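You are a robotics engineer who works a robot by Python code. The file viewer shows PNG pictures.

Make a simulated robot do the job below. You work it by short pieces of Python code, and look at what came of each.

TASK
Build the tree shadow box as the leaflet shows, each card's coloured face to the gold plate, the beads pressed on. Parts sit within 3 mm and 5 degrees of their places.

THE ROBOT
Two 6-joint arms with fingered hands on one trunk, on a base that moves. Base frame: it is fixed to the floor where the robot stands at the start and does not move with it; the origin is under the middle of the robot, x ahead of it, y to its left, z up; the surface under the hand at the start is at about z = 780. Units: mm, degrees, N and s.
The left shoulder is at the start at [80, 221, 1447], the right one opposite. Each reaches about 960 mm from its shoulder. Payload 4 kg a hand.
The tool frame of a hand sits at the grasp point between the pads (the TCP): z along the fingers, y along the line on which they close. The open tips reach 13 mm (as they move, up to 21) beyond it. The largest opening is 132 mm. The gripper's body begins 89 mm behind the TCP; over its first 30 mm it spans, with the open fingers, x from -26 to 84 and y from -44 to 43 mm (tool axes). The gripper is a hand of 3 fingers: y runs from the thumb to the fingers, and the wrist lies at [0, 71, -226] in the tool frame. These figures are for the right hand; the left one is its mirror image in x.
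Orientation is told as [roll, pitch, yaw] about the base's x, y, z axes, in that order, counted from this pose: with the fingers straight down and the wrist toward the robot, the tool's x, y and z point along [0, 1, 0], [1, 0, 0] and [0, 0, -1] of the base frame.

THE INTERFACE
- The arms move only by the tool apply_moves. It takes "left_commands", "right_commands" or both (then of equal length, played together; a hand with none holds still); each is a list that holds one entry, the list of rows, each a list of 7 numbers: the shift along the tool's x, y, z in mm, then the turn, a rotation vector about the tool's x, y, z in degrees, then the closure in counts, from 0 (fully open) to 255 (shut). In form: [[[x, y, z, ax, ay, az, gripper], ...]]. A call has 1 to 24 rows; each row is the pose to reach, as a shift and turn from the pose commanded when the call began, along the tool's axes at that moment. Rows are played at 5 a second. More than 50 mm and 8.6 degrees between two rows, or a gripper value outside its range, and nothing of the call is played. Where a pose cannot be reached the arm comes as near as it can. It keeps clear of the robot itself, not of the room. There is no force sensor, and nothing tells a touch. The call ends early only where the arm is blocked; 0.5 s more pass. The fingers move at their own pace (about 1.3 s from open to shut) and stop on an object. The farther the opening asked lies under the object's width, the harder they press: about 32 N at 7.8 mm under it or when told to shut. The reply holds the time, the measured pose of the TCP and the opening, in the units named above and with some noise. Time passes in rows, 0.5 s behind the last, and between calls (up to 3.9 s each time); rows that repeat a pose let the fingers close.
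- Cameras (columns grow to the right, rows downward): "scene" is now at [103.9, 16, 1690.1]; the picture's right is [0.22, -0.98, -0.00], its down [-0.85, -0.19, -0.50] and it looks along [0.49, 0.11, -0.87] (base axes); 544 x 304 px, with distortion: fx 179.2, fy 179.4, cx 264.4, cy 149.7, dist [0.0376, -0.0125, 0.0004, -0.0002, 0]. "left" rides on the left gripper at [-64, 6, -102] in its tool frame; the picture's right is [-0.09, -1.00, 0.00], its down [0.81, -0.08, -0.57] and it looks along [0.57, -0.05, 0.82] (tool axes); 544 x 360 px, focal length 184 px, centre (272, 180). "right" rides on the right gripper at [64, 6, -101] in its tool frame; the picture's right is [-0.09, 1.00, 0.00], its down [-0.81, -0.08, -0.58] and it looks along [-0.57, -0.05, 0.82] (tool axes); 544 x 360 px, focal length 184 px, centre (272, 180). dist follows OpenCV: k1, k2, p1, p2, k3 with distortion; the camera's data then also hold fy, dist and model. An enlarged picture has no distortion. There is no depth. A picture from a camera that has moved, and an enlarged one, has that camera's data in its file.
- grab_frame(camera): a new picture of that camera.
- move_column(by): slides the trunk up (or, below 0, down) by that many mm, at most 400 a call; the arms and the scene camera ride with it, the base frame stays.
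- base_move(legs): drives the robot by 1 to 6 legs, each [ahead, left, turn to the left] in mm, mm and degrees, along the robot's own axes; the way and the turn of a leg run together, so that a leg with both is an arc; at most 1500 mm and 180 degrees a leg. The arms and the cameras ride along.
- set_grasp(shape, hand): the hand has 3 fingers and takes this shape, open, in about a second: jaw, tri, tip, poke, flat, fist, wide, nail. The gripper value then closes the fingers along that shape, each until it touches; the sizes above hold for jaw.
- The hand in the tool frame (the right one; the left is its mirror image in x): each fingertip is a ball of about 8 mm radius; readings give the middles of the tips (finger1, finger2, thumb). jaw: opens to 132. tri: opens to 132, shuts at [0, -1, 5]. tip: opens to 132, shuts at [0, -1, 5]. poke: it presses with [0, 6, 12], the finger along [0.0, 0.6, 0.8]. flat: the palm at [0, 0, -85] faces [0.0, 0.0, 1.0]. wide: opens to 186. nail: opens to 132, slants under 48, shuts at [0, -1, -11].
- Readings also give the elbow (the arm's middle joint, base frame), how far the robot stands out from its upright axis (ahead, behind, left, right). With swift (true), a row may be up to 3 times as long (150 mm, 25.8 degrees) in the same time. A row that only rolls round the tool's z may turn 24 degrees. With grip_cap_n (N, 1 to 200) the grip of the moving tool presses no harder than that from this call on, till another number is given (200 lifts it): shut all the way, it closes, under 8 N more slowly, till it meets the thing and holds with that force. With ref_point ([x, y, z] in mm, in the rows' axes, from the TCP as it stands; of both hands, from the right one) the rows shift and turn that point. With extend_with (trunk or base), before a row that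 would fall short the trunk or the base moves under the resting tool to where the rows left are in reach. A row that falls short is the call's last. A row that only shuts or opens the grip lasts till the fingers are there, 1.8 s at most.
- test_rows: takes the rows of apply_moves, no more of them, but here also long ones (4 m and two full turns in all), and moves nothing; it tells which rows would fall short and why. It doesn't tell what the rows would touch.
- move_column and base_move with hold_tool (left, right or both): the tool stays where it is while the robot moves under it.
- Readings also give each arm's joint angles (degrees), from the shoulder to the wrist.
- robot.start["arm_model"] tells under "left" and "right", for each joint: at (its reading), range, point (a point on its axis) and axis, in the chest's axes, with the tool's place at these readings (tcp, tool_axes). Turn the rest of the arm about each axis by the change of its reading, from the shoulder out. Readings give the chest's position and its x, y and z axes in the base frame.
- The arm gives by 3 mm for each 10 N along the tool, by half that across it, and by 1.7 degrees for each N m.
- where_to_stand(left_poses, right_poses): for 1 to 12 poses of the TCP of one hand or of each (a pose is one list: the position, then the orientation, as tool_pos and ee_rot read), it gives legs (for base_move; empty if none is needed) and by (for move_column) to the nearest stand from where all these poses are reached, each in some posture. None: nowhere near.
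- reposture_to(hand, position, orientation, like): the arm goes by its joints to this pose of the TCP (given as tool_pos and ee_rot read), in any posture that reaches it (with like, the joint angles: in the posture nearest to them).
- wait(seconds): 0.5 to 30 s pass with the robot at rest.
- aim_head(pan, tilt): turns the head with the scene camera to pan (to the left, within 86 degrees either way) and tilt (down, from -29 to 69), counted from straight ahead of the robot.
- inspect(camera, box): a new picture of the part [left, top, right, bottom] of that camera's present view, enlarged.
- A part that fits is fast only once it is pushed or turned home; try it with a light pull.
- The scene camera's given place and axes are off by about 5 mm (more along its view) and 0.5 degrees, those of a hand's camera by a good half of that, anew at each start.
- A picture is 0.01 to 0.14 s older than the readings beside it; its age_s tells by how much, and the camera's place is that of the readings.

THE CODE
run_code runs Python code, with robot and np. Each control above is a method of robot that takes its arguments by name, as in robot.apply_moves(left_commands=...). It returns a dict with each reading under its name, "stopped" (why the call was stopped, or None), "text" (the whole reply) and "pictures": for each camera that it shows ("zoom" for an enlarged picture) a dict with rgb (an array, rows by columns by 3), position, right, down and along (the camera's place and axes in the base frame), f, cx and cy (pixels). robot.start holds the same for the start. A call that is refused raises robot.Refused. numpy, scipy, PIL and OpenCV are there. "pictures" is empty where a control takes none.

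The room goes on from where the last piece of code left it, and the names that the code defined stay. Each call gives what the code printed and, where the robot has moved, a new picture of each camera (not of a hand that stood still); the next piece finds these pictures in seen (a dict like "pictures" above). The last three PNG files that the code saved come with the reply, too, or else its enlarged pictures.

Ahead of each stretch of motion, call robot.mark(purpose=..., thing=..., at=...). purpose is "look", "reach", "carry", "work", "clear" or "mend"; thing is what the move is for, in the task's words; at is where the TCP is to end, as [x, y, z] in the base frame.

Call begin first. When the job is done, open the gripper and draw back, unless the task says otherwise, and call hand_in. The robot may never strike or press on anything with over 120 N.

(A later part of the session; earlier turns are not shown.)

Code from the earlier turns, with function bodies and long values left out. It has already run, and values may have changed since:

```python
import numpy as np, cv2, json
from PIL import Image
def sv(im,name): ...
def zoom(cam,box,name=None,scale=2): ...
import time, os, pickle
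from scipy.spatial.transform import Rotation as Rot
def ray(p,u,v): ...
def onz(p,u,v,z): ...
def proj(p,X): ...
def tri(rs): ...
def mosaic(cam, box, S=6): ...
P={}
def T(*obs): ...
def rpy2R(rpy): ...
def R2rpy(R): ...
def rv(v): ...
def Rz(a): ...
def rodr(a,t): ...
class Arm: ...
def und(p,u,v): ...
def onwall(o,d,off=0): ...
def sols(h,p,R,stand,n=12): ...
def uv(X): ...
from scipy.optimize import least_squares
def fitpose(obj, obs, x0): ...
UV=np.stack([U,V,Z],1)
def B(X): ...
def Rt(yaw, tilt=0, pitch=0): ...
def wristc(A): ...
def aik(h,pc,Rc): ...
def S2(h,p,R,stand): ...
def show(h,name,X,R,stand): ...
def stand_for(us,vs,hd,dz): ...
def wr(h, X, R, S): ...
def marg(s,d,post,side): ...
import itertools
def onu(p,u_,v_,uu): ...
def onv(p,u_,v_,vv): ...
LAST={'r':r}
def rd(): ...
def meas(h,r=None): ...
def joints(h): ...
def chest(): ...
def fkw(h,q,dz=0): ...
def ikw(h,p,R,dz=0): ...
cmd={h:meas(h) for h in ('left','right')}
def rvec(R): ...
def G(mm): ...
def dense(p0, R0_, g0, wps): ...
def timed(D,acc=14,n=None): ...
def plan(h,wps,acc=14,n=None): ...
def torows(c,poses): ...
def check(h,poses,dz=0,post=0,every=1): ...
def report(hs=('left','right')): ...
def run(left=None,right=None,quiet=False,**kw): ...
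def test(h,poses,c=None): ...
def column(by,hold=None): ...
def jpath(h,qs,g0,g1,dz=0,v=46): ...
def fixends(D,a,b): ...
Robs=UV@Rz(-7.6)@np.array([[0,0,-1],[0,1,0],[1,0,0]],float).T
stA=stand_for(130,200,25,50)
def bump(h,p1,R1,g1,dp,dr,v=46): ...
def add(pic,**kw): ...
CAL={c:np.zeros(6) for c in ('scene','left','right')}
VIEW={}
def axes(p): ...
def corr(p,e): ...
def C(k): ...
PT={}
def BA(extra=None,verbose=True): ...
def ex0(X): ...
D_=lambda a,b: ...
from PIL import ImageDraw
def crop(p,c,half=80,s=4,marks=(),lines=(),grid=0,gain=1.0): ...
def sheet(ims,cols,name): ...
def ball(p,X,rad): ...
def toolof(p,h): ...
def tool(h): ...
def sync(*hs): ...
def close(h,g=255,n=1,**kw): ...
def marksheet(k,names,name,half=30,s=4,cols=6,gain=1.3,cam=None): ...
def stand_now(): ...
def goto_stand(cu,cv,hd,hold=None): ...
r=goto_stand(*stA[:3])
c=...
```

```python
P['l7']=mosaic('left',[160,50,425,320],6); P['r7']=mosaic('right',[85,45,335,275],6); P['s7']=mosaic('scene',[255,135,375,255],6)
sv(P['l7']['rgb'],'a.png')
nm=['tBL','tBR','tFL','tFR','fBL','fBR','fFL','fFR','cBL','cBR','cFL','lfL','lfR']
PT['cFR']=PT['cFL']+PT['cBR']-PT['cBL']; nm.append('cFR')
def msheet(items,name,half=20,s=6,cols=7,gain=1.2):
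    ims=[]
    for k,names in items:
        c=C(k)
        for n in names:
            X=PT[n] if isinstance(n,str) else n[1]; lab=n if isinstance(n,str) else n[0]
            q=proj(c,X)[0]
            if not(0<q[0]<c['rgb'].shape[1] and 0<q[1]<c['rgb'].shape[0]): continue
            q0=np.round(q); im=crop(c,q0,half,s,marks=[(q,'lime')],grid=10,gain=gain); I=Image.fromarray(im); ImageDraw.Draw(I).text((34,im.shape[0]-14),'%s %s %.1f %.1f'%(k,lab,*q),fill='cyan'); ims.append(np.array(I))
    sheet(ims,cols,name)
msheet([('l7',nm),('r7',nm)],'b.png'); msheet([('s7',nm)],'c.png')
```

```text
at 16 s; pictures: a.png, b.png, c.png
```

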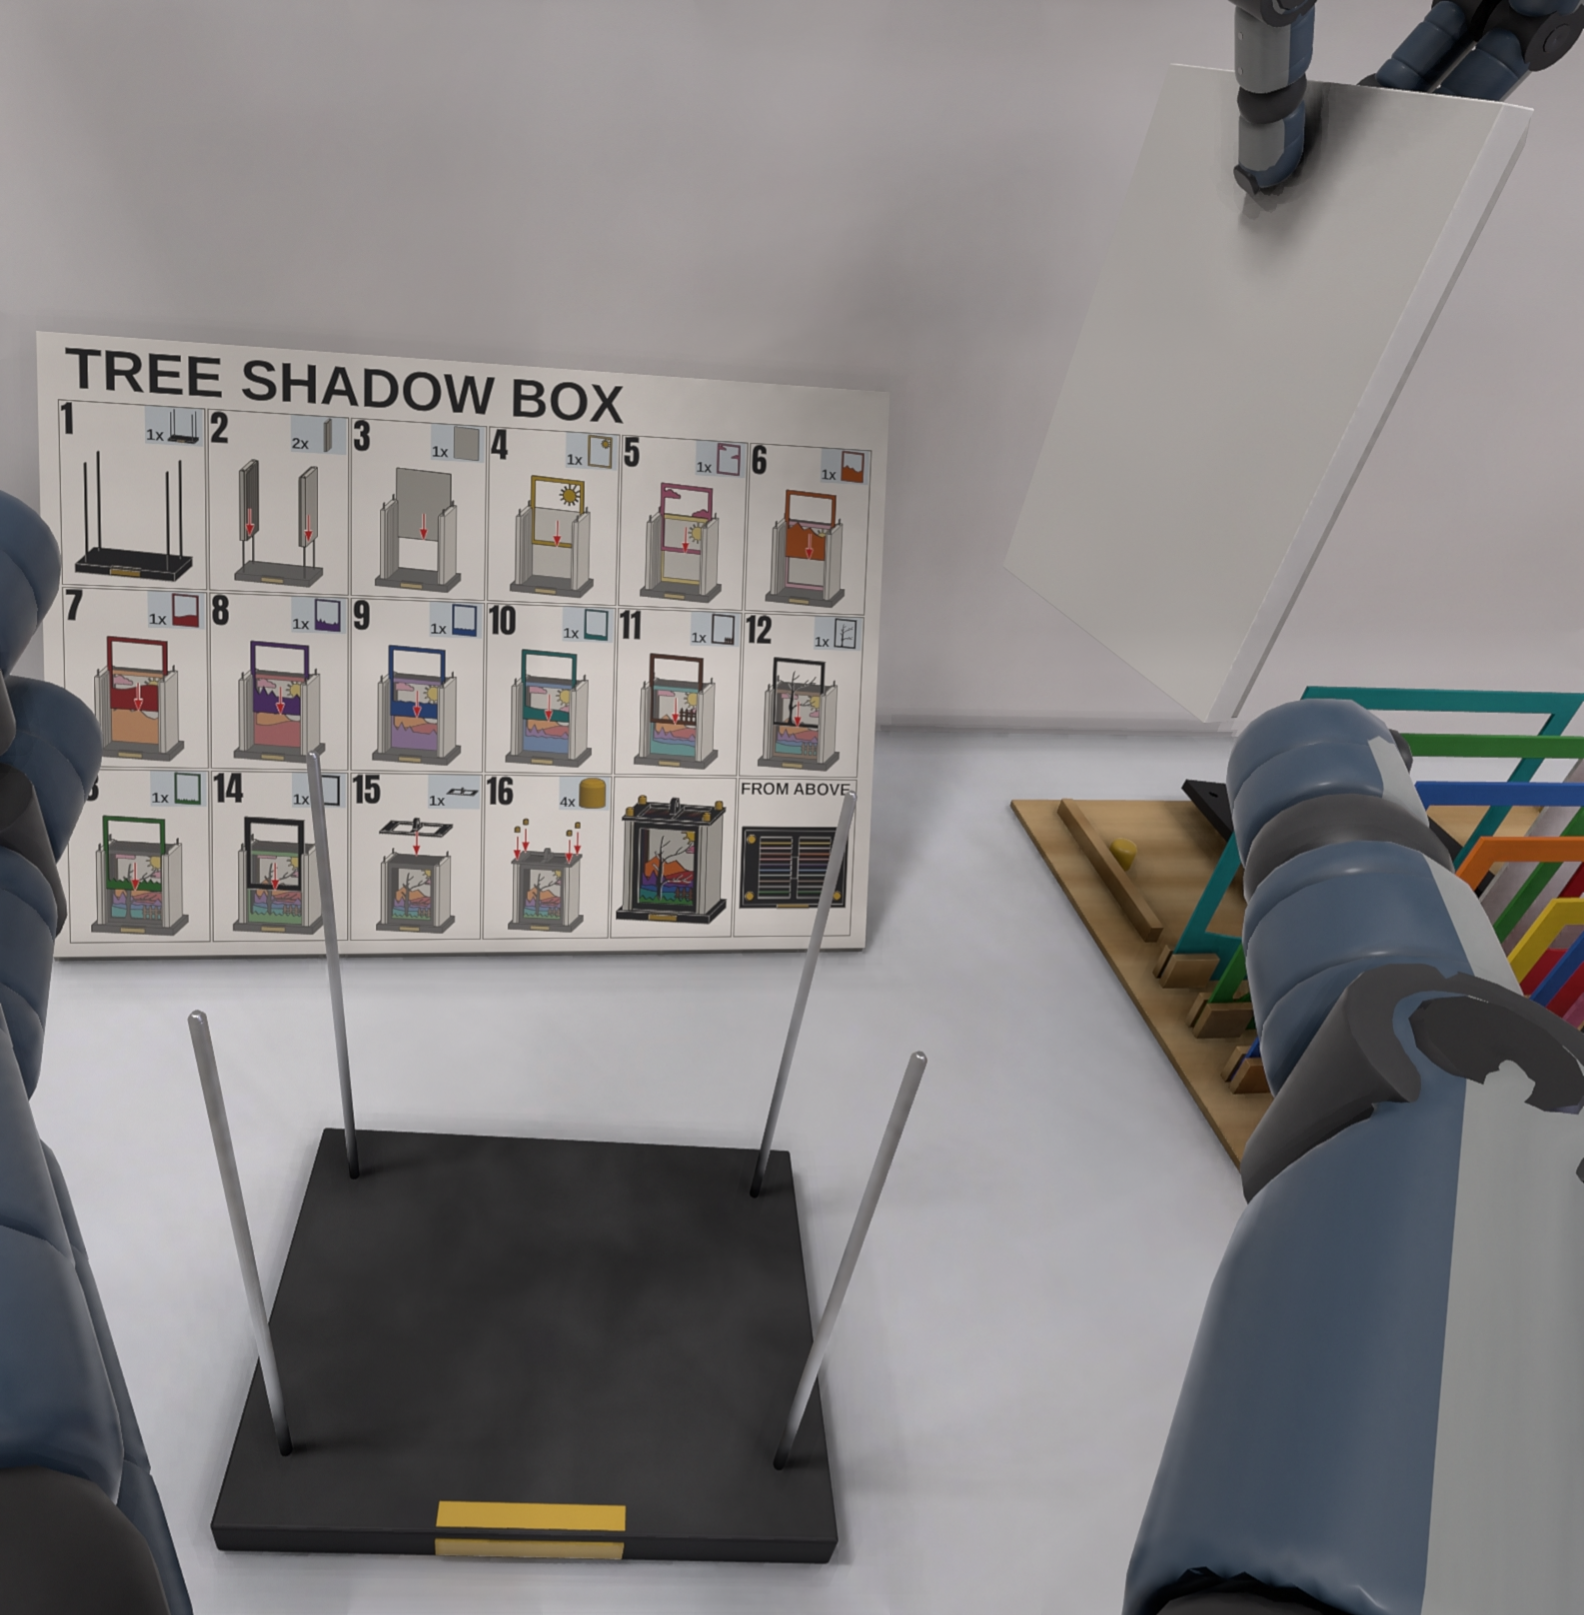

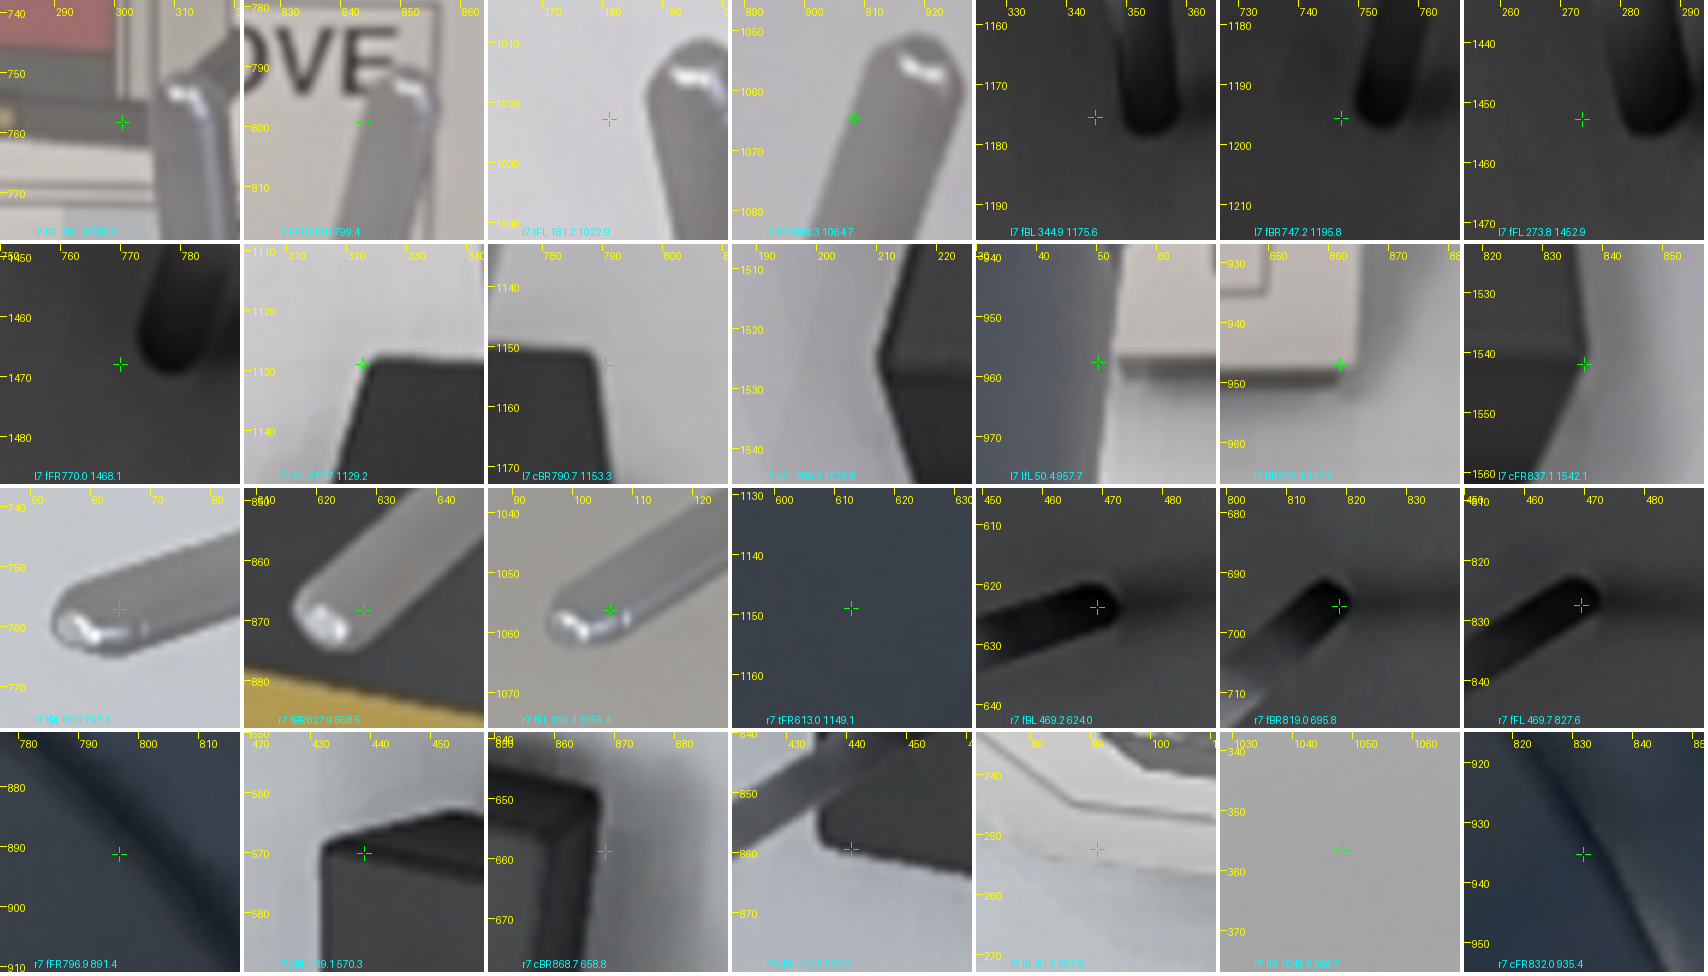

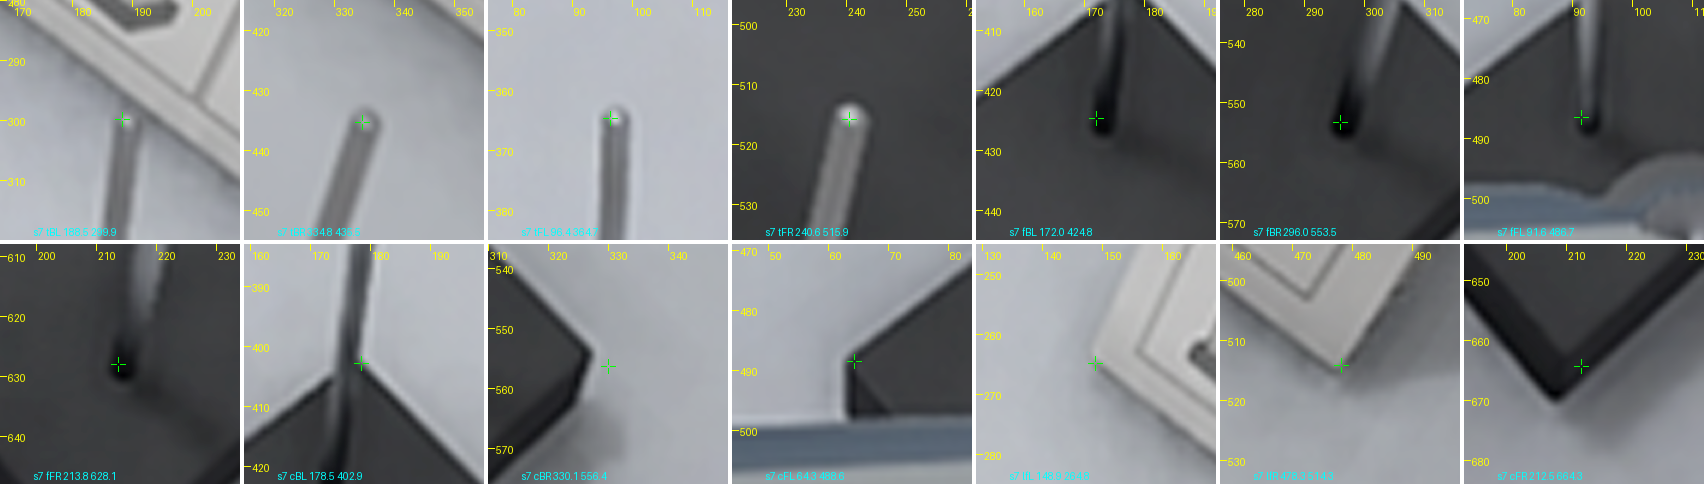

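```python
from scipy.ndimage import map_coordinates, gaussian_filter1d
def seg(A,B_,n1=None,n2=None,n=8,rad=0,m=0.08):
    A=np.array(A,float);B_=np.array(B_,float); t=np.linspace(m,1-m,n)[:,None]; T_=(B_-A)/np.linalg.norm(B_-A)
    z=np.zeros(3); return np.c_[A+(B_-A)*t,np.tile(np.r_[T_,z if n1 is None else n1,z if n2 is None else n2,rad],(n,1))]
def boxe(lo,hi,ns=(10,10,10),skip=()):
    out=[];E=np.eye(3);b=[np.array(lo,float),np.array(hi,float)]
    for ax in range(3):
        i,j=[k for k in range(3) if k!=ax]
        for si in (0,1):
            for sj in (0,1):
                if ns[ax]==0 or (ax,si,sj) in skip: continue
                A=np.zeros(3);A[i]=b[si][i];A[j]=b[sj][j];B_=A.copy();A[ax]=b[0][ax];B_[ax]=b[1][ax]
                out.append(seg(A,B_,E[i]*(2*si-1),E[j]*(2*sj-1),ns[ax],m=0.3 if ns[ax]<=3 else 0.06))
    return np.vstack(out)
def circ(c,r_,nz=1,n=12):
    t=np.linspace(0,2*np.pi,n,endpoint=False); X=np.c_[c[0]+r_*np.cos(t),c[1]+r_*np.sin(t),np.full(n,c[2])]
    return np.c_[X,-np.sin(t),np.cos(t),0*t,np.tile([0,0,nz,0,0,nz,-1],(n,1))]
def m_base(s):
    a,b=s['a'],s['b']; out=[seg([sx*a,sy*b,25],[sx*a,sy*b,203],n=14,rad=2,m=0.02) for sx in (-1,1) for sy in (-1,1)]
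    out.append(boxe([-s['A'],-s['B'],-s['H']],[s['A'],s['B'],0],(10,12,0),skip=[(0,0,0),(0,1,0),(1,0,0),(1,1,0)]))
    return np.vstack(out),[([-s['A'],-s['B'],-s['H']],[s['A'],s['B'],0])]
def m_wall(s):
    L,t,H=s['L'],s['t'],s['H']
    out=[boxe([-L,-t,-H],[L,t,0],(14,3,16),skip=[(0,1,0)])]
    for sx in (-1,1):
        out+=[circ([sx*s['a'],0,0],s['r']),circ([sx*s['a'],0,-H],s['r'],-1)]
        out.append(seg([sx*s['e'],s['c'],-H],[sx*s['e'],s['c'],-12],[sx,0,0],[0,1,0],12))
        out.append(seg([sx*s['e'],t,-H],[sx*s['e'],s['c'],-H],[sx,0,0],[0,0,-1],2,m=0.35))
    for k in range(13): out.append(seg([-60+10*k-2,s['c'],-H],[-60+10*k+2,s['c'],-H],[0,1,0],[0,0,-1],1,m=0.5))
    return np.vstack(out),[([-L,-t,-H],[L,t,0]),([-s['e'],t,-H],[s['e'],s['c'],-8])]
OBJ={}
def obj(name,model,shape,p,R): OBJ[name]=dict(model=model,shape=shape,p=np.array(p,float),R=np.array(R,float))
def handcaps(h,p,R,op):
    sx=1 if h=='right' else -1; o=op/2+8; f=np.clip(op/132,0,1); caps=[]
    ch=[[0,-o,4],[0,-o-10*(1-f),-12],[0,-50-22*f,-45],[0,-25,-95]]; caps+=[(a,b,r_) for a,b,r_ in zip(ch,ch[1:],(10,11,14))]
    for x in (-12,12):
        ch=[[x,o,5],[x,o+18*(1-f),-8],[x,52+20*f,-38],[x,35,-90]]; caps+=[(a,b,r_) for a,b,r_ in zip(ch,ch[1:],(10,12,14))]
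    caps+=[([0,-5,-122],[0,5,-122],42),([0,20,-160],[0,71,-226],45)]
    return [(p+R@np.array(a,float),p+R@np.array(b,float),r_) for a,b,r_ in caps]
def snap(tag,**boxes):
    # sharp pictures of this moment, with the hands' shapes for occlusion
    caps=[];T_={}
    for h in ('left','right'):
        T_[h]=tool(h); caps+=handcaps(h,*T_[h],rd()[h+'_opening']); w=T_[h][0]+T_[h][1]@np.array([0,71,-226.]); e=np.array(rd()[h+'_elbow'])
        caps+=[(w,e,55),(w,w+[0,0,1],62),(e,e+[0,0,1],70)]
    ks=[]
    for cam,bx in boxes.items():
        k=cam[0]+tag; P[k]=mosaic(cam,bx,6); P[k].update(caps=caps,tools=T_,cmd={h:cmd[h] for h in cmd}); ks.append(k)
    return ks
def hidden(o,X,boxes,caps):
    d=X-o; hid=np.zeros(len(X),bool)
    for p,R,lo,hi in boxes:
        ol=R.T@(o-p); dl=d@R; dl=np.where(np.abs(dl)<1e-9,1e-9,dl); t1=(np.array(lo)+.15-ol)/dl; t2=(np.array(hi)-.15-ol)/dl
        tn=np.minimum(t1,t2).max(1); tf=np.maximum(t1,t2).min(1); hid|=(tn<tf)&(tn<0.999)&(tf>0)
    for a,b,r_ in caps:
        for t in np.linspace(0,1,max(2,int(np.linalg.norm(b-a)/r_*2)+1)):
            c=a+(b-a)*t; s=np.clip((d@(c-o))/(d*d).sum(1),0,1); hid|=(np.linalg.norm(o+d*s[:,None]-c,axis=1)<r_)&(s>0.02)
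    return hid
def world(o,S_): return S_[:,:3]@o['R'].T+o['p']
def visible(k,names,occ=()):
    c=C(k); o=c['position']; boxes=[]; S_={}
    for n in list(names)+list(occ):
        ob=OBJ[n]; s,bx=ob['model'](ob['shape']); boxes+=[(ob['p'],ob['R'],lo,hi) for lo,hi in bx]
        if n in names: S_[n]=s
    out={}; H,W=c['rgb'].shape[:2]
    for n,s in S_.items():
        ob=OBJ[n]; X=world(ob,s); v=(o-X)@ob['R']; v/=np.linalg.norm(v,axis=1)[:,None]
        f1=(v*s[:,6:9]).sum(1);f2=(v*s[:,9:12]).sum(1); ok=(s[:,12]>0)|(np.maximum(f1,f2)>0.004)
        q=proj(c,X); dep=(X-o)@c['along']; ok&=(dep>20)&(q[:,0]>8)&(q[:,0]<W-8)&(q[:,1]>8)&(q[:,1]<H-8)
        ok&=~hidden(o,X,boxes,P[k].get('caps',[])); T_=s[:,3:6]@ob['R'].T; t=proj(c,X+T_)-q; tl=np.linalg.norm(t,axis=1); ok&=tl>0.12*c['f']/np.abs(dep)
        t/=np.maximum(tl,1e-9)[:,None]; nn=np.c_[-t[:,1],t[:,0]]
        side=np.cross(T_,X-o); side/=np.linalg.norm(side,axis=1)[:,None]; w=np.abs(((proj(c,X+side)-q)*nn).sum(1))*np.maximum(s[:,12],0)
        i=np.where(ok)[0]; out[n]=dict(i=i,q=q[i],t=t[i],n=nn[i],w=w[i],L=np.where(s[i,12]<0,1.5,np.clip(tl[i]*1.5,1.5,7)))
    return out
def search(k,v,rad):
    if 'f32' not in P[k]: P[k]['f32']=(40*np.log(P[k]['rgb'].astype(np.float32)+25))
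    im=P[k]['f32']; N=len(v['i']); off=np.zeros(N); st=np.zeros(N)
    for j in range(N):
        w=v['w'][j]; ss=np.arange(-rad-w-3,rad+w+3.01,0.5); tt=np.linspace(-v['L'][j],v['L'][j],7)
        g=v['q'][j]+ss[:,None,None]*v['n'][j]+tt[None,:,None]*v['t'][j]
        pr=cv2.remap(im,g[...,0].astype(np.float32),g[...,1].astype(np.float32),cv2.INTER_LINEAR,borderMode=cv2.BORDER_REPLICATE).mean(1)
        gm=np.linalg.norm(gaussian_filter1d(pr,1.6,axis=0,order=1),axis=1)*2; s2=np.arange(-rad,rad+.01,0.25)
        sc=np.interp(s2,ss,gm) if w==0 else np.sqrt(np.interp(s2-w,ss,gm)*np.interp(s2+w,ss,gm))
        pk=np.where((sc[1:-1]>=sc[:-2])&(sc[1:-1]>sc[2:]))[0]+1
        if not len(pk): continue
        m=pk[np.argmax(np.sqrt(sc[pk])*np.exp(-0.5*(s2[pk]/(0.9*rad))**2))]; a=max(m-3,0);b=min(m+4,len(sc)); ww=np.maximum(sc[a:b]-0.8*sc[m],0)
        off[j]=(s2[a:b]*ww).sum()/ww.sum(); st[j]=sc[m]
    return off,st
def efit(views,free,occ=(),rads=(10,6,4,3),shape=(),vsig=(1.5,0.2),pts=(),thr=0.7,verbose=True,fixv=()):
    # views: {picture: [objects]}; free: {object: (sigma mm[3], sigma deg[3])}; pts: (picture,object,local point,pixel)
    ks=list(views); fo=list(free); P0={n:(OBJ[n]['p'].copy(),OBJ[n]['R'].copy()) for n in fo}
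    x=np.r_[np.concatenate([VIEW.get(k,np.zeros(6)) for k in ks]),np.zeros(6*len(fo)),[OBJ[n]['shape'][a] for n,a in shape]]; xp=x.copy()
    for i,k in enumerate(ks):
        if k not in fixv: xp[6*i:6*i+6]=0
    sig=np.r_[np.concatenate([np.r_[[vsig[0]]*3,[vsig[1]]*3] if k not in fixv else np.full(6,1e-3) for k in ks]),np.concatenate([np.r_[np.broadcast_to(free[n][0],3),np.broadcast_to(free[n][1],3)] for n in fo]) if fo else [],[2]*len(shape)]
    def put(x):
        for i,k in enumerate(ks): VIEW[k]=x[6*i:6*i+6].copy()
        for i,n in enumerate(fo):
            e=x[6*(len(ks)+i):6*(len(ks)+i)+6]; OBJ[n]['p']=P0[n][0]+P0[n][1]@e[:3]; OBJ[n]['R']=P0[n][1]@rv(e[3:])
        for i,(n,a) in enumerate(shape): OBJ[n]['shape'][a]=x[6*(len(ks)+len(fo))+i]
    alln=sorted({n for v in views.values() for n in v}); SS={n:OBJ[n]['model'](OBJ[n]['shape'])[0] for n in alln}
    for it,rad in enumerate(([0] if pts else [])+list(rads)):
        M=[]
        if rad:
            for k in ks:
                for n,v in visible(k,views[k],[o for o in list(occ)+alln if o not in views[k] and (o in occ)]).items():
                    off,st=search(k,v,rad*(0.6 if k[0]=='s' and rad>3 else 1)); g=st>thr
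                    M.append((k,n,v['i'][g],(v['q']+v['n']*off[:,None])[g],v['n'][g],np.clip(st[g]/3,0.4,1)))
        def raw(x):
            put(x); cs={k:C(k) for k in ks}
            for n in {n for n,_ in shape}: SS[n]=OBJ[n]['model'](OBJ[n]['shape'])[0]
            return [((proj(cs[k],world(OBJ[n],SS[n][i]))-q)*nn).sum(1) if len(i) else np.zeros(0) for k,n,i,q,nn,w in M],[proj(cs[k],OBJ[n]['p']+OBJ[n]['R']@np.array(X,float))[0]-q for k,n,X,q in pts]
        cs_=max(0.6,rad/4)
        def res(x):
            a,b=raw(x); return np.concatenate([np.sign(e)*cs_*np.sqrt(np.log1p((e/cs_)**2))*m[5]/1.0 for e,m in zip(a,M)]+[e/1.0 for e in b]+[(x-xp)/sig])
        s=least_squares(res,x,method='lm',x_scale=np.minimum(sig,1)); x=s.x; put(x)
    sd=np.sqrt(np.diag(np.linalg.inv(s.jac.T@s.jac))); a,b=raw(x)
    LAST['M']=[(m,e) for m,e in zip(M,a)]
    if verbose:
        print(' | '.join('%s/%s n=%d in=%d med=%.2f'%(m[0],m[1],len(e),(np.abs(e)<1).sum(),np.median(np.abs(e))) for m,e in zip(M,a) if len(e)))
        if b: print('pts',[np.round(e,1).tolist() for e in b])
        for i,k in enumerate(ks): print(k,VIEW[k])
        for i,n in enumerate(fo): print(n,uv(OBJ[n]['p']),Rot.from_matrix(UV.T@OBJ[n]['R']).as_euler('xyz',degrees=True),'sd',sd[6*(len(ks)+i):6*(len(ks)+i)+6])
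        if shape: print({(n,a_):(round(OBJ[n]['shape'][a_],2),round(sd[6*(len(ks)+len(fo))+i],2)) for i,(n,a_) in enumerate(shape)})
def overlay(k,names,occ=(),box=None,s=1.0,gain=1.2,marks=()):
    c=C(k); lines=[]
    for n,v in visible(k,names,occ).items():
        for q,t,nn,w,L in zip(v['q'],v['t'],v['n'],v['w'],v['L']):
            for sg in ((0,) if w==0 else (-1,1)): lines.append(([q+sg*w*nn-t*L*.6,q+sg*w*nn+t*L*.6],'lime' if n=='base' else 'red'))
    H,W=c['rgb'].shape[:2]; box=box if box is not None else (0,0,W,H)
    return crop(c,((box[0]+box[2])/2,(box[1]+box[3])/2),((box[2]-box[0])/2,(box[3]-box[1])/2),s,lines=lines,marks=[(proj(c,X)[0],'cyan') for X in marks],grid=50 if s<3 else 20,gain=gain)
obj('base',m_base,dict(a=52,b=82,A=74,B=97.5,H=18),B([470.4,685.5,799]),UV@Rz(-6.7))
T7={h:tool(h) for h in ('left','right')}
for k in ('l7','r7','s7'): P[k]['caps']=handcaps('left',*T7['left'],132)+handcaps('right',*T7['right'],14)
pts=[('l7','base',[52,82,0],(354,1175)),('l7','base',[52,-82,0],(754,1193.5)),('l7','base',[-52,82,0],(284.5,1450.5)),('l7','base',[-52,-82,0],(778.5,1465)),
     ('l7','base',[52,82,207],(311,751.7)),('l7','base',[52,-82,207],(849.8,791.5)),('l7','base',[-52,82,207],(196.5,1012)),('l7','base',[-52,-82,207],(918.7,1053.5)),
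     ('r7','base',[52,82,207],(57,759.7)),('r7','base',[52,-82,207],(620.7,870.5)),('r7','base',[-52,82,207],(98.5,1058.8))]
t0=time.time()
efit({k:['base'] for k in ['l7','r7','s7','s3','l2','r6w']},{'base':(5,(0.1,0.1,2))},shape=[('base','A'),('base','B'),('base','b')],pts=pts,rads=(6,4,3))
print(time.time()-t0)
sheet([overlay('l7',['base'],box=(150,720,1000,1600)),overlay('r7',['base'],box=(20,500,900,1150))],2,'a.png')
```

```text
l7/base n=89 in=85 med=0.10 | r7/base n=72 in=72 med=0.22 | s7/base n=96 in=95 med=0.10 | s3/base n=100 in=99 med=0.15 | l2/base n=70 in=70 med=0.15 | r6w/base n=70 in=67 med=0.16
pts [[0.0, 0.2], [-0.2, 0.3], [0.9, -0.1], [-0.0, -0.7], [1.0, 0.5], [1.4, 0.6], [-0.9, 0.5], [0.9, -0.1], [0.5, 0.3], [0.2, 0.1], [1.0, 0.3]]
l7 [-1.74  1.68 -0.61  0.21  0.07  0.15]
r7 [ 1.97 -0.73  0.69 -0.12 -0.06 -0.08]
s7 [ 0.56 -0.01  0.08  0.01 -0.   -0.01]
s3 [ 0.74 -0.44  0.48 -0.01  0.01  0.06]
l2 [ 0.12  1.03 -0.88 -0.03  0.03 -0.02]
r6w [-0.7   0.36 -0.91  0.01  0.06  0.05]
base [470.55 684.15 800.14] [ 0.02 -0.01 -6.71] sd [0.93 0.89 0.84 0.07 0.06 0.07]
{('base', 'A'): (np.float64(74.14), np.float64(0.08)), ('base', 'B'): (np.float64(99.28), np.float64(0.08)), ('base', 'b'): (np.float64(82.0), np.float64(0.08))}
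4.080808401107788
at 16 s; pictures: a.png
```

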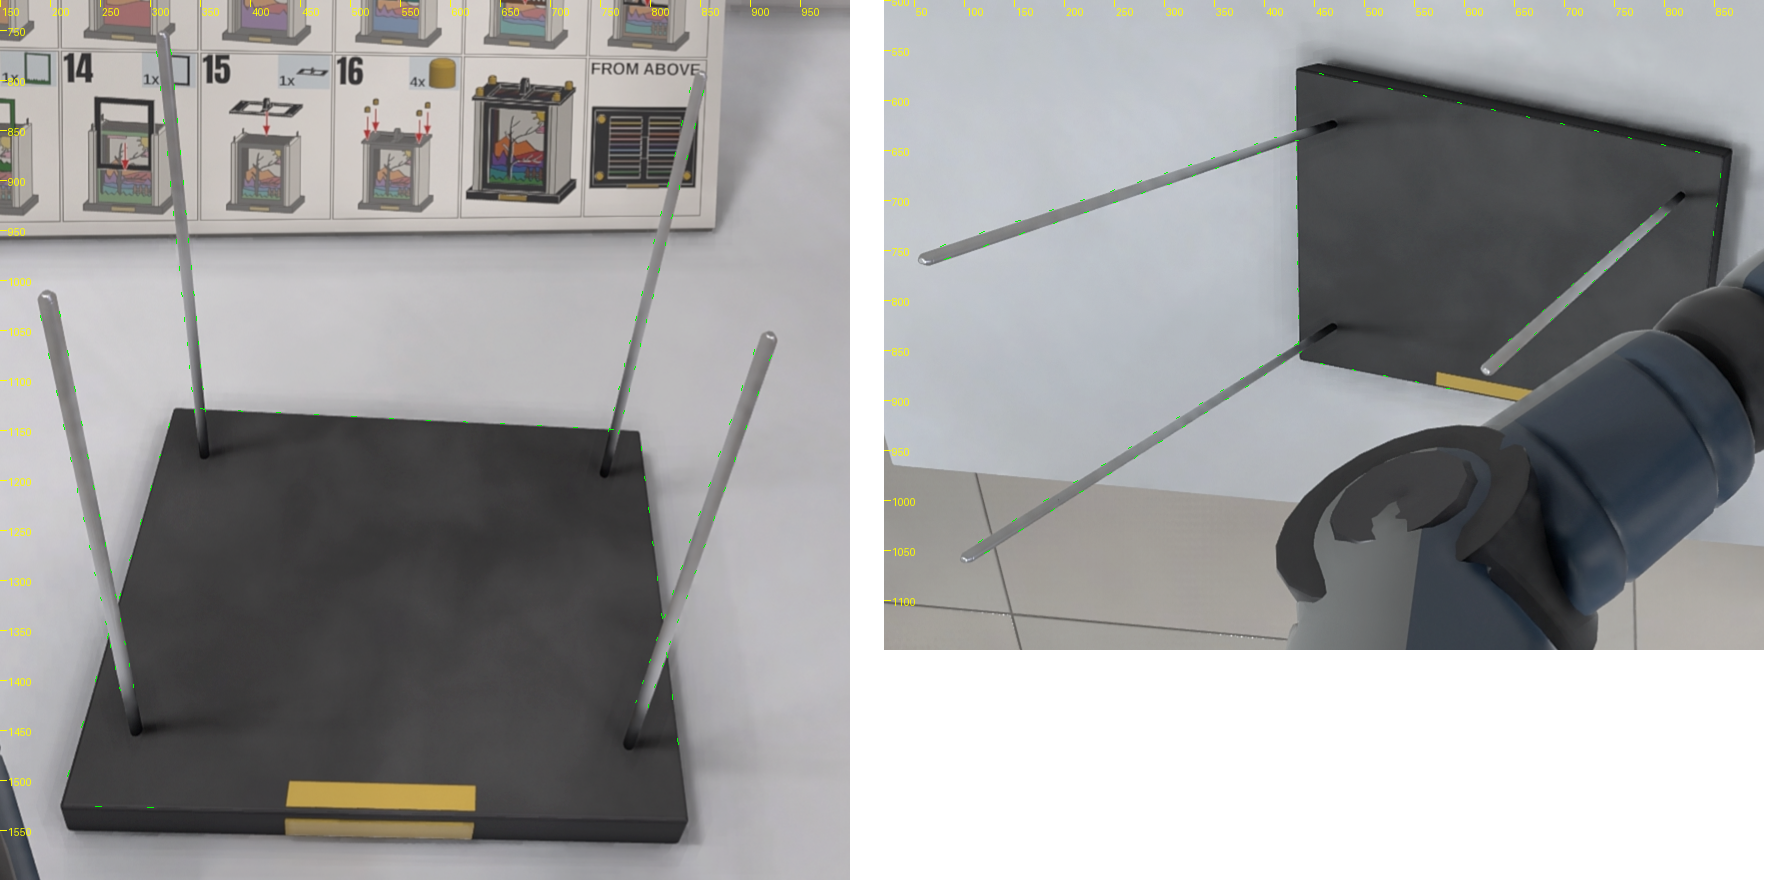

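```python
OBJ['base']['R']=UV@Rz(-6.71)
def comp(a,b): return a[0]+a[1]@b[0],a[1]@b[1]
def inv(a): return -a[1].T@a[0],a[1].T
def pose(n): return OBJ[n]['p'].copy(),OBJ[n]['R'].copy()
def setp(n,T_): OBJ[n]['p'],OBJ[n]['R']=T_[0].copy(),T_[1].copy()
WS=dict(L=66,t=6,H=190,a=52,r=2.8,e=63.3,c=12)
obj('wL',m_wall,WS,B([657.5,-32,975.7]),UV@Rz(179.8))
inh=comp(inv(toolof(P['r5'],'right')),pose('wL')); setp('wL',comp(T7['right'],inh))
pts=[('l7','wL',[-66,-6,-190],(1004,565)),('l7','wL',[66,-6,-190],(1205,722)),('l7','wL',[-66,-6,0],(1171,64)),('l7','wL',[66,-6,0],(1505,103)),('l7','wL',[66,6,0],(1533,109))]
efit({k:['base','wL'] for k in ['l7','r7','s7']},{'wL':(5,3)},pts=pts,rads=(14,8,4,3),shape=[('wL','H'),('wL','L'),('wL','t'),('wL','r')])
sheet([overlay('l7',['wL'],box=(980,40,1560,760),s=1.6),overlay('r7',['wL'],box=(900,30,1300,1360),s=0.9),overlay('s7',['wL'],box=(450,150,720,480),s=2.5)],3,'a.png')
def truetool(k,h):
    # the tool's pose as the tied-in picture tells it
    q=corr(P[k],VIEW[k]); return toolof(q,h)
tt=truetool('r7','right'); INH=comp(inv(tt),pose('wL')); print(INH[0],rvec(inh[1].T@INH[1]),inh[0]); print(UV.T@(tt[0]-cmd['right'][0]))
```

```text
l7/base n=89 in=86 med=0.12 | l7/wL n=84 in=77 med=0.38 | r7/base n=72 in=72 med=0.35 | r7/wL n=18 in=8 med=2.26 | s7/base n=96 in=93 med=0.18 | s7/wL n=90 in=89 med=0.26
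pts [[-1.0, 0.1], [-0.4, -0.6], [-1.1, -0.2], [-0.9, -1.0], [2.1, -0.6]]
l7 [-1.99  1.29 -0.69  0.18  0.1   0.16]
r7 [ 0.27 -0.17  0.03 -0.1   0.1  -0.02]
s7 [ 0.93 -0.71 -1.34  0.03  0.01  0.1 ]
wL [ 617.4   454.46 1201.54] [  -2.38   -0.09 -169.4 ] sd [0.37 0.3  0.23 0.07 0.08 0.09]
{('wL', 'H'): (np.float64(190.38), np.float64(0.29)), ('wL', 'L'): (np.float64(65.79), np.float64(0.11)), ('wL', 't'): (np.float64(5.99), np.float64(0.08)), ('wL', 'r'): (np.float64(2.62), np.float64(0.14))}
[  5.88  -0.01 -16.09] [-2.34 -0.12  0.26] [  5.38  -3.23 -15.46]
[-0.01 -0.49 -0.04]
at 16 s; pictures: none, as the robot has not moved
```

View /workdir/runs/start0/a.png

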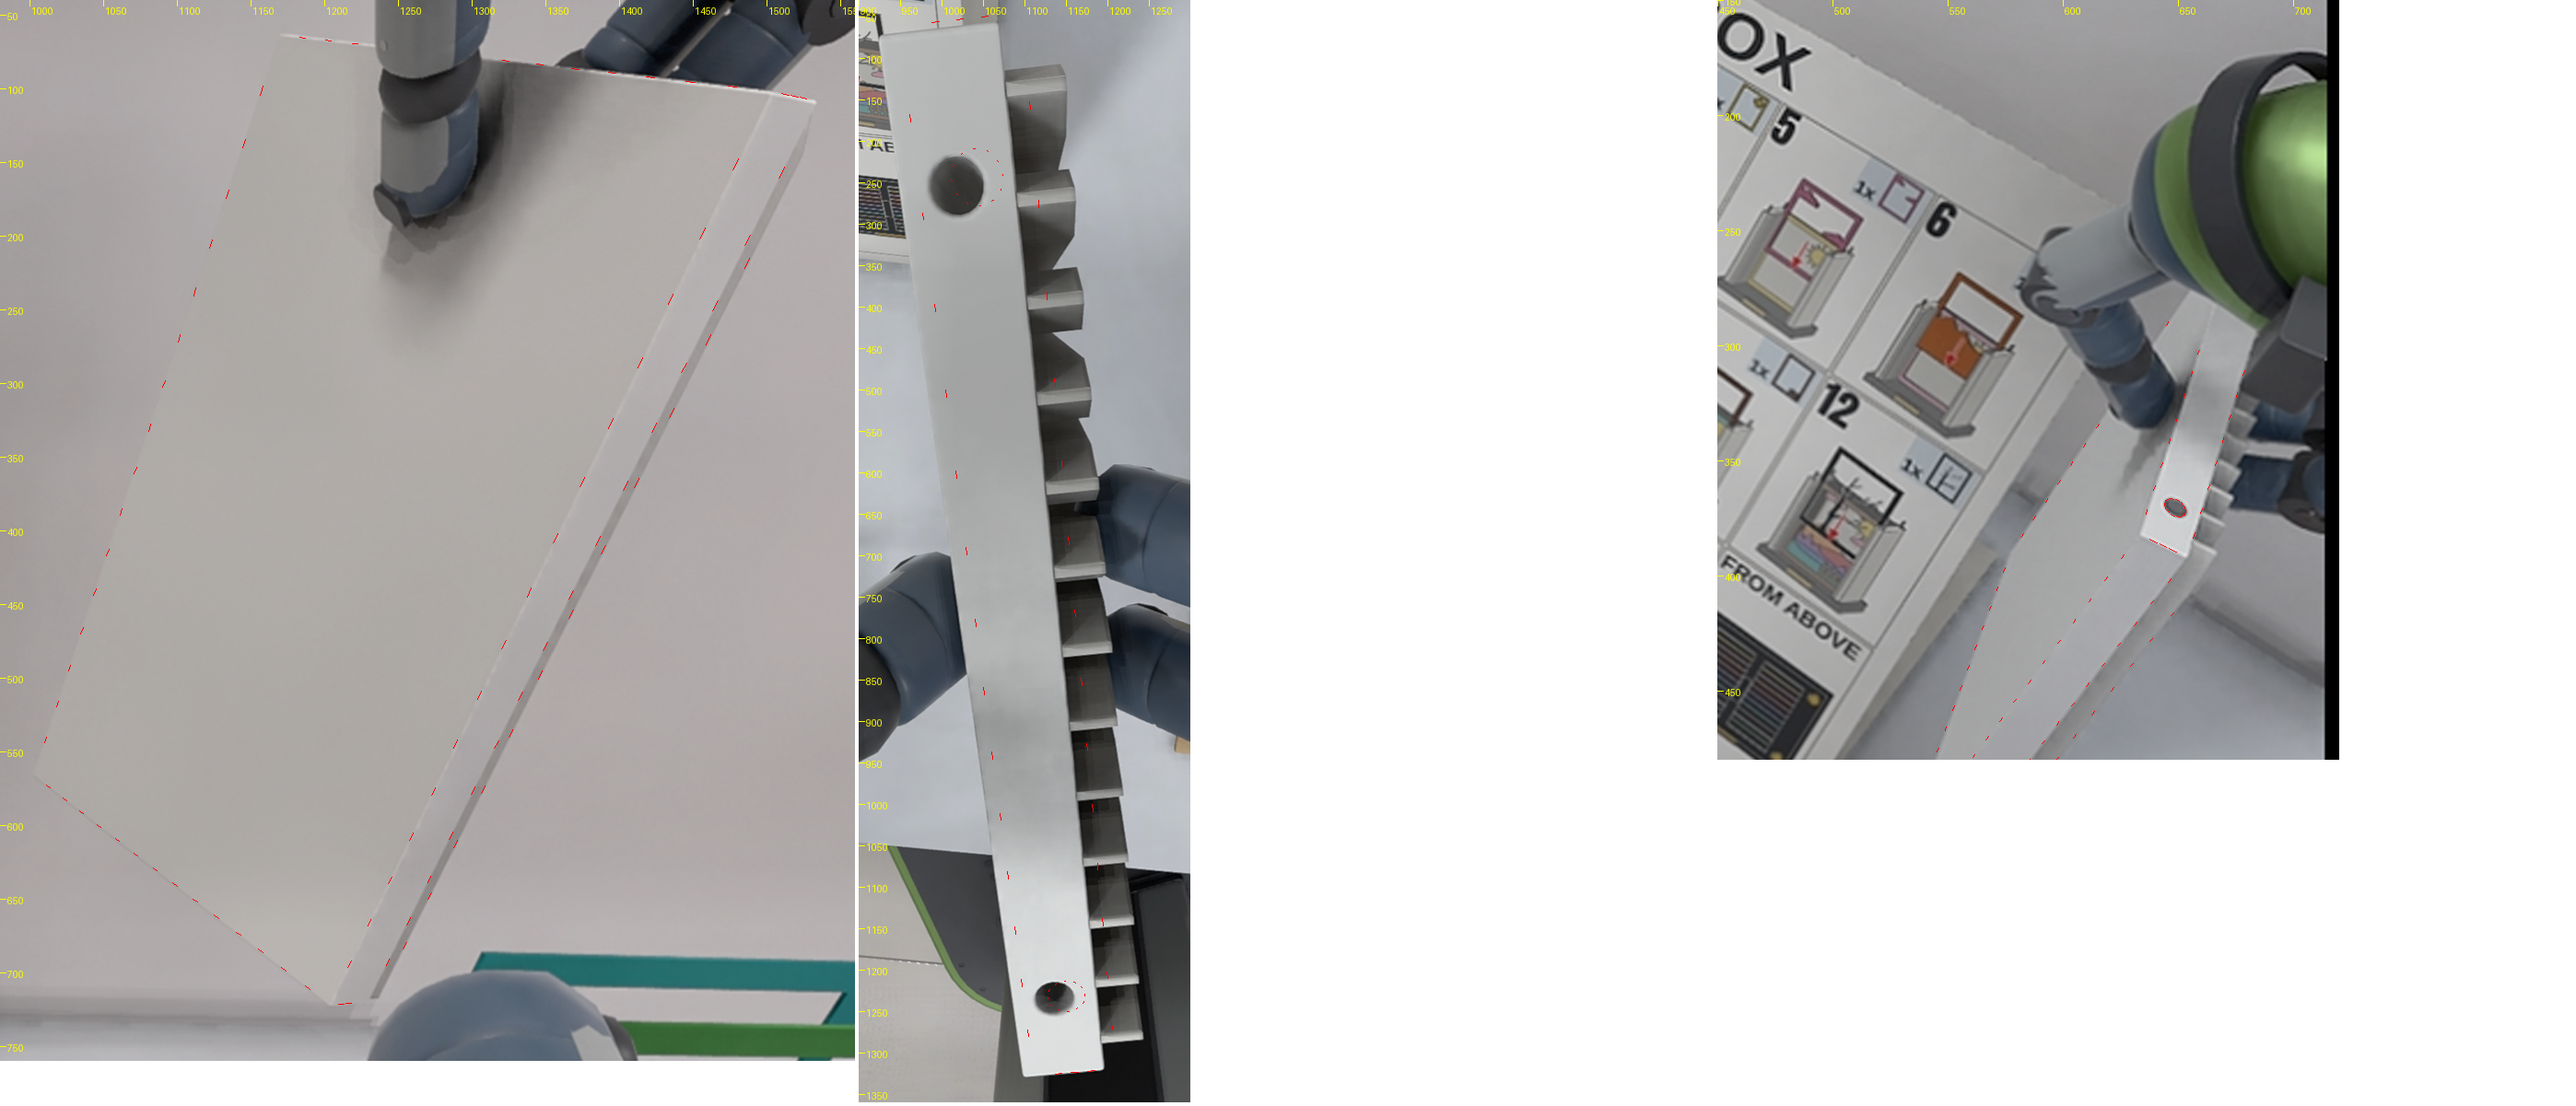

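```python
pts2=pts+[('r7','wL',[-52,0,0],(1018,252)),('r7','wL',[52,0,0],(1135,1234))]
efit({k:['base','wL'] for k in ['l7','r7','s7']},{'wL':(5,3)},pts=pts2,rads=(8,4,3),shape=[('wL','H'),('wL','L'),('wL','t'),('wL','r'),('wL','e'),('wL','c')])
tt=truetool('r7','right'); INH=comp(inv(tt),pose('wL')); print(INH[0],rvec(inh[1].T@INH[1]),inh[0]); print(UV.T@(tt[0]-cmd['right'][0]),UV.T@rvec(tt[1]@cmd['right'][1].T))
sheet([overlay('l7',['wL'],box=(980,40,1560,760),s=1.4),overlay('r7',['wL'],box=(900,30,1300,1360),s=0.8)],2,'a.png')
```

```text
l7/base n=90 in=86 med=0.10 | l7/wL n=85 in=77 med=0.31 | r7/base n=72 in=72 med=0.12 | r7/wL n=58 in=49 med=0.28 | s7/base n=96 in=94 med=0.10 | s7/wL n=90 in=90 med=0.15
pts [[-1.8, 0.0], [-0.6, -0.2], [-2.2, -0.8], [-1.1, -0.8], [2.0, -0.6], [0.1, 1.0], [0.6, 0.1]]
l7 [-1.85  1.24 -0.62  0.17  0.07  0.12]
r7 [ 1.63 -0.58 -0.41 -0.14  0.01 -0.05]
s7 [ 0.69 -0.24 -0.37  0.02 -0.01  0.02]
wL [ 617.19  455.23 1201.57] [  -2.28   -0.03 -169.2 ] sd [0.29 0.28 0.23 0.06 0.07 0.04]
{('wL', 'H'): (np.float64(190.22), np.float64(0.29)), ('wL', 'L'): (np.float64(65.82), np.float64(0.05)), ('wL', 't'): (np.float64(5.96), np.float64(0.02)), ('wL', 'r'): (np.float64(2.73), np.float64(0.02)), ('wL', 'e'): (np.float64(63.33), np.float64(0.28)), ('wL', 'c'): (np.float64(12.12), np.float64(0.3))}
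[  5.39  -2.04 -15.96] [-2.14 -0.03  0.47] [  5.38  -3.23 -15.46]
[ 0.55 -1.61  0.24] [-0.    0.14  0.05]
at 16 s; pictures: a.png
```

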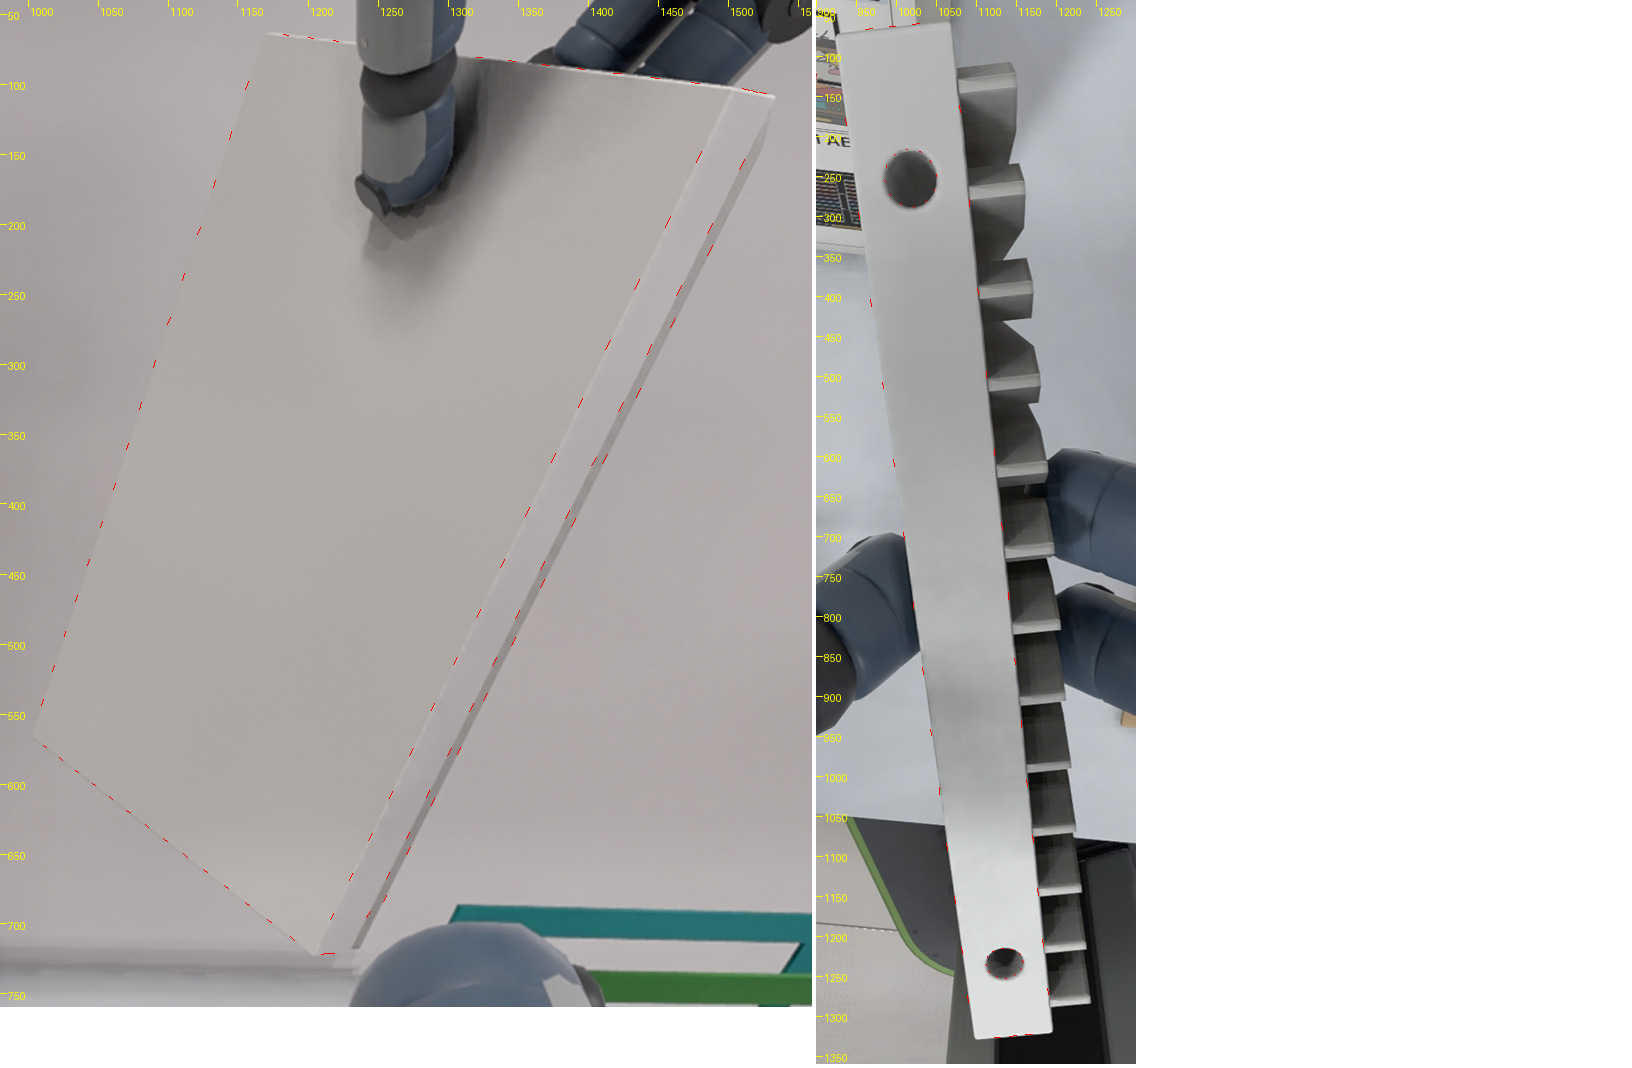

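```python
WS.update(L=65.85,t=6,H=190,r=2.75,e=63.3,c=12)
cmd['right']=tt
def inbox(x,y,z,yaw=0): return comp(pose('base'),(np.array([x,y,z],float),Rz(yaw)))
def relbox(n):
    T_=comp(inv(pose('base')),pose(n)); return T_[0],Rot.from_matrix(T_[1]).as_euler('xyz',degrees=True)
tg=comp(inbox(0,82,190+207+6,180),inv(INH))
p0=cmd['right'][0]
ps=plan('right',[dict(p=p0+(tg[0]-p0)*0.15+[0,0,25],R=cmd['right'][1]@rv(0.15*rvec(cmd['right'][1].T@tg[1])),r=40),dict(p=tg[0]+[0,0,22]+(p0-tg[0])*0.04,R=tg[1],r=18),dict(p=tg[0],v=12)],acc=10)
check('right',ps,every=3); test('right',ps)
```

```text
0 [ 615  457 1187] tilt 15 wrist [ 569  377 1405] low 1171 d 477 ([3, 28, 109, 38, -109, 118], 6.3)
3 [ 589  515 1208] tilt 15 wrist [ 539  440 1427] low 1193 d 474 ([-5, 30, 110, 32, -107, 127], 8.0)
6 [ 537  631 1209] tilt 15 wrist [ 479  566 1429] low 1193 d 504 ([-22, 34, 103, 17, -99, 140], 16.2)
9 [ 491  735 1208] tilt 15 wrist [ 426  680 1429] low 1193 d 562 ([-34, 41, 90, 5, -91, 151], 20.9)
12 [ 479  763 1186] tilt 15 wrist [ 413  709 1407] low 1171 d 584 ([-36, 41, 84, 2, -86, 154], 18.4)
every row is in reach
right fingertips at the last pose, as now bent (base frame): [[661.0, 602.0, 1185.0], [639.0, 610.0, 1179.0], [660.0, 632.0, 1183.0]]
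at 16 s; pictures: scene
```

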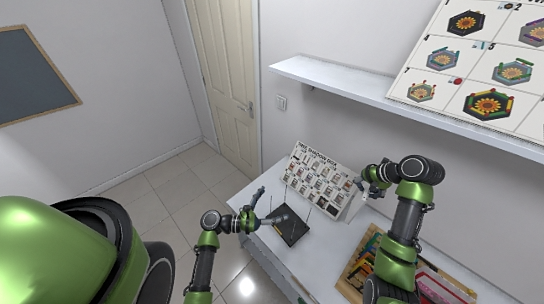

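```python
pl=plan('left',[dict(p=B([335,690,1010]),R=Robs)],n=len(ps))
check('left',pl,every=6)
robot.mark(purpose='carry',thing='the first side wall',at=(tg[0]-[0,0,213]).round().tolist())
r=run(left=pl,right=ps)
def boxaround(cam,Xs,pad=12):
    p=robot.inspect(camera=cam,box=[200,100,300,160])['pictures']['zoom']; p=corr(p,CAL[cam]); W,H=(544,304) if cam=='scene' else (544,360)
    X=np.array(Xs)-p['position']; w=np.maximum(X@p['along'],5); x=X@p['right']/w;y=X@p['down']/w
    if cam=='scene':
        r2=np.minimum(x*x+y*y,3); f=179.2*(1+0.0376*r2-0.0125*r2*r2); q=np.c_[264.4+f*x,149.7+f*y]
    else: q=np.c_[272+184.3*x,180+184.3*y]
    return [max(0,min(W-91,q[:,0].min()-pad)),max(0,min(H-61,q[:,1].min()-pad)),min(W,q[:,0].max()+pad),min(H,q[:,1].max()+pad)]
def corners(n,lo,hi): return [OBJ[n]['p']+OBJ[n]['R']@np.array(c) for c in itertools.product(*zip(lo,hi))]
def look(tag,extra=(),cams=('left','right','scene')):
    Xs=corners('base',(-75,-100,0),(75,100,210))+list(extra)
    return snap(tag,**{c:boxaround(c,Xs) for c in cams})
setp('wL',comp(cmd['right'],INH))
ks=look('8',corners('wL',(-66,-6,-190),(66,12,0)))
print([P[k]['rgb'].shape for k in ks])
def prime(k,n,INH_):
    # start the held thing where this hand camera has it
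    setp(n,comp(toolof(corr(P[k],VIEW.get(k,np.zeros(6))),'right'),INH_))
efit({k:['base'] for k in ks},{},occ=['wL'],rads=(20,10,5,3))
for k,nm_ in zip(ks,'abc'): sv(overlay(k,['base','wL'],s=min(1.5,1500/max(P[k]['rgb'].shape))),nm_+'.png')
```

```text
0 [ 349  689 1132] tilt 90 wrist [ 135  789 1131] low 1112 d 448 ([19, -18, 116, 90, -92, 7], 23.1)
6 [ 341  689 1063] tilt 90 wrist [ 127  790 1063] low 1043 d 502 ([21, -18, 104, 90, -93, -4], 21.7)
12 [ 335  690 1010] tilt 90 wrist [ 120  790 1010] low 990 d 546 ([22, -17, 94, 89, -94, -13], 20.8)
left uv [ 334.66  691.04 1011.1 ] err [-0.34  1.04  1.1 ] rot err [-0.13 -0.18 -0.2 ] open 131.9 q [ 22.7 -16.4  93.2  88.9 -95.1 -13.4]
right uv [ 479.95  761.69 1186.6 ] err [ 1.25 -1.33  0.18] rot err [-0.04  0.01 -0.36] open 14.3 q [-36.3  41.3  84.1   1.9 -85.2 153.6]
t 20.2 chest z 1497.6 stopped None
[(1662, 2134, 3), (1434, 1048, 3), (679, 543, 3)]
l8/base n=100 in=92 med=0.22 | r8/base n=43 in=42 med=0.25 | s8/base n=41 in=36 med=0.24
l8 [-0.78  0.36 -1.56  0.14  0.15  0.06]
r8 [ 0.61 -1.04  0.9  -0.17  0.09 -0.07]
s8 [-0.23 -0.06  0.61  0.02  0.05 -0.03]
at 20 s; pictures: scene, right, left, a.png, b.png, c.png
```

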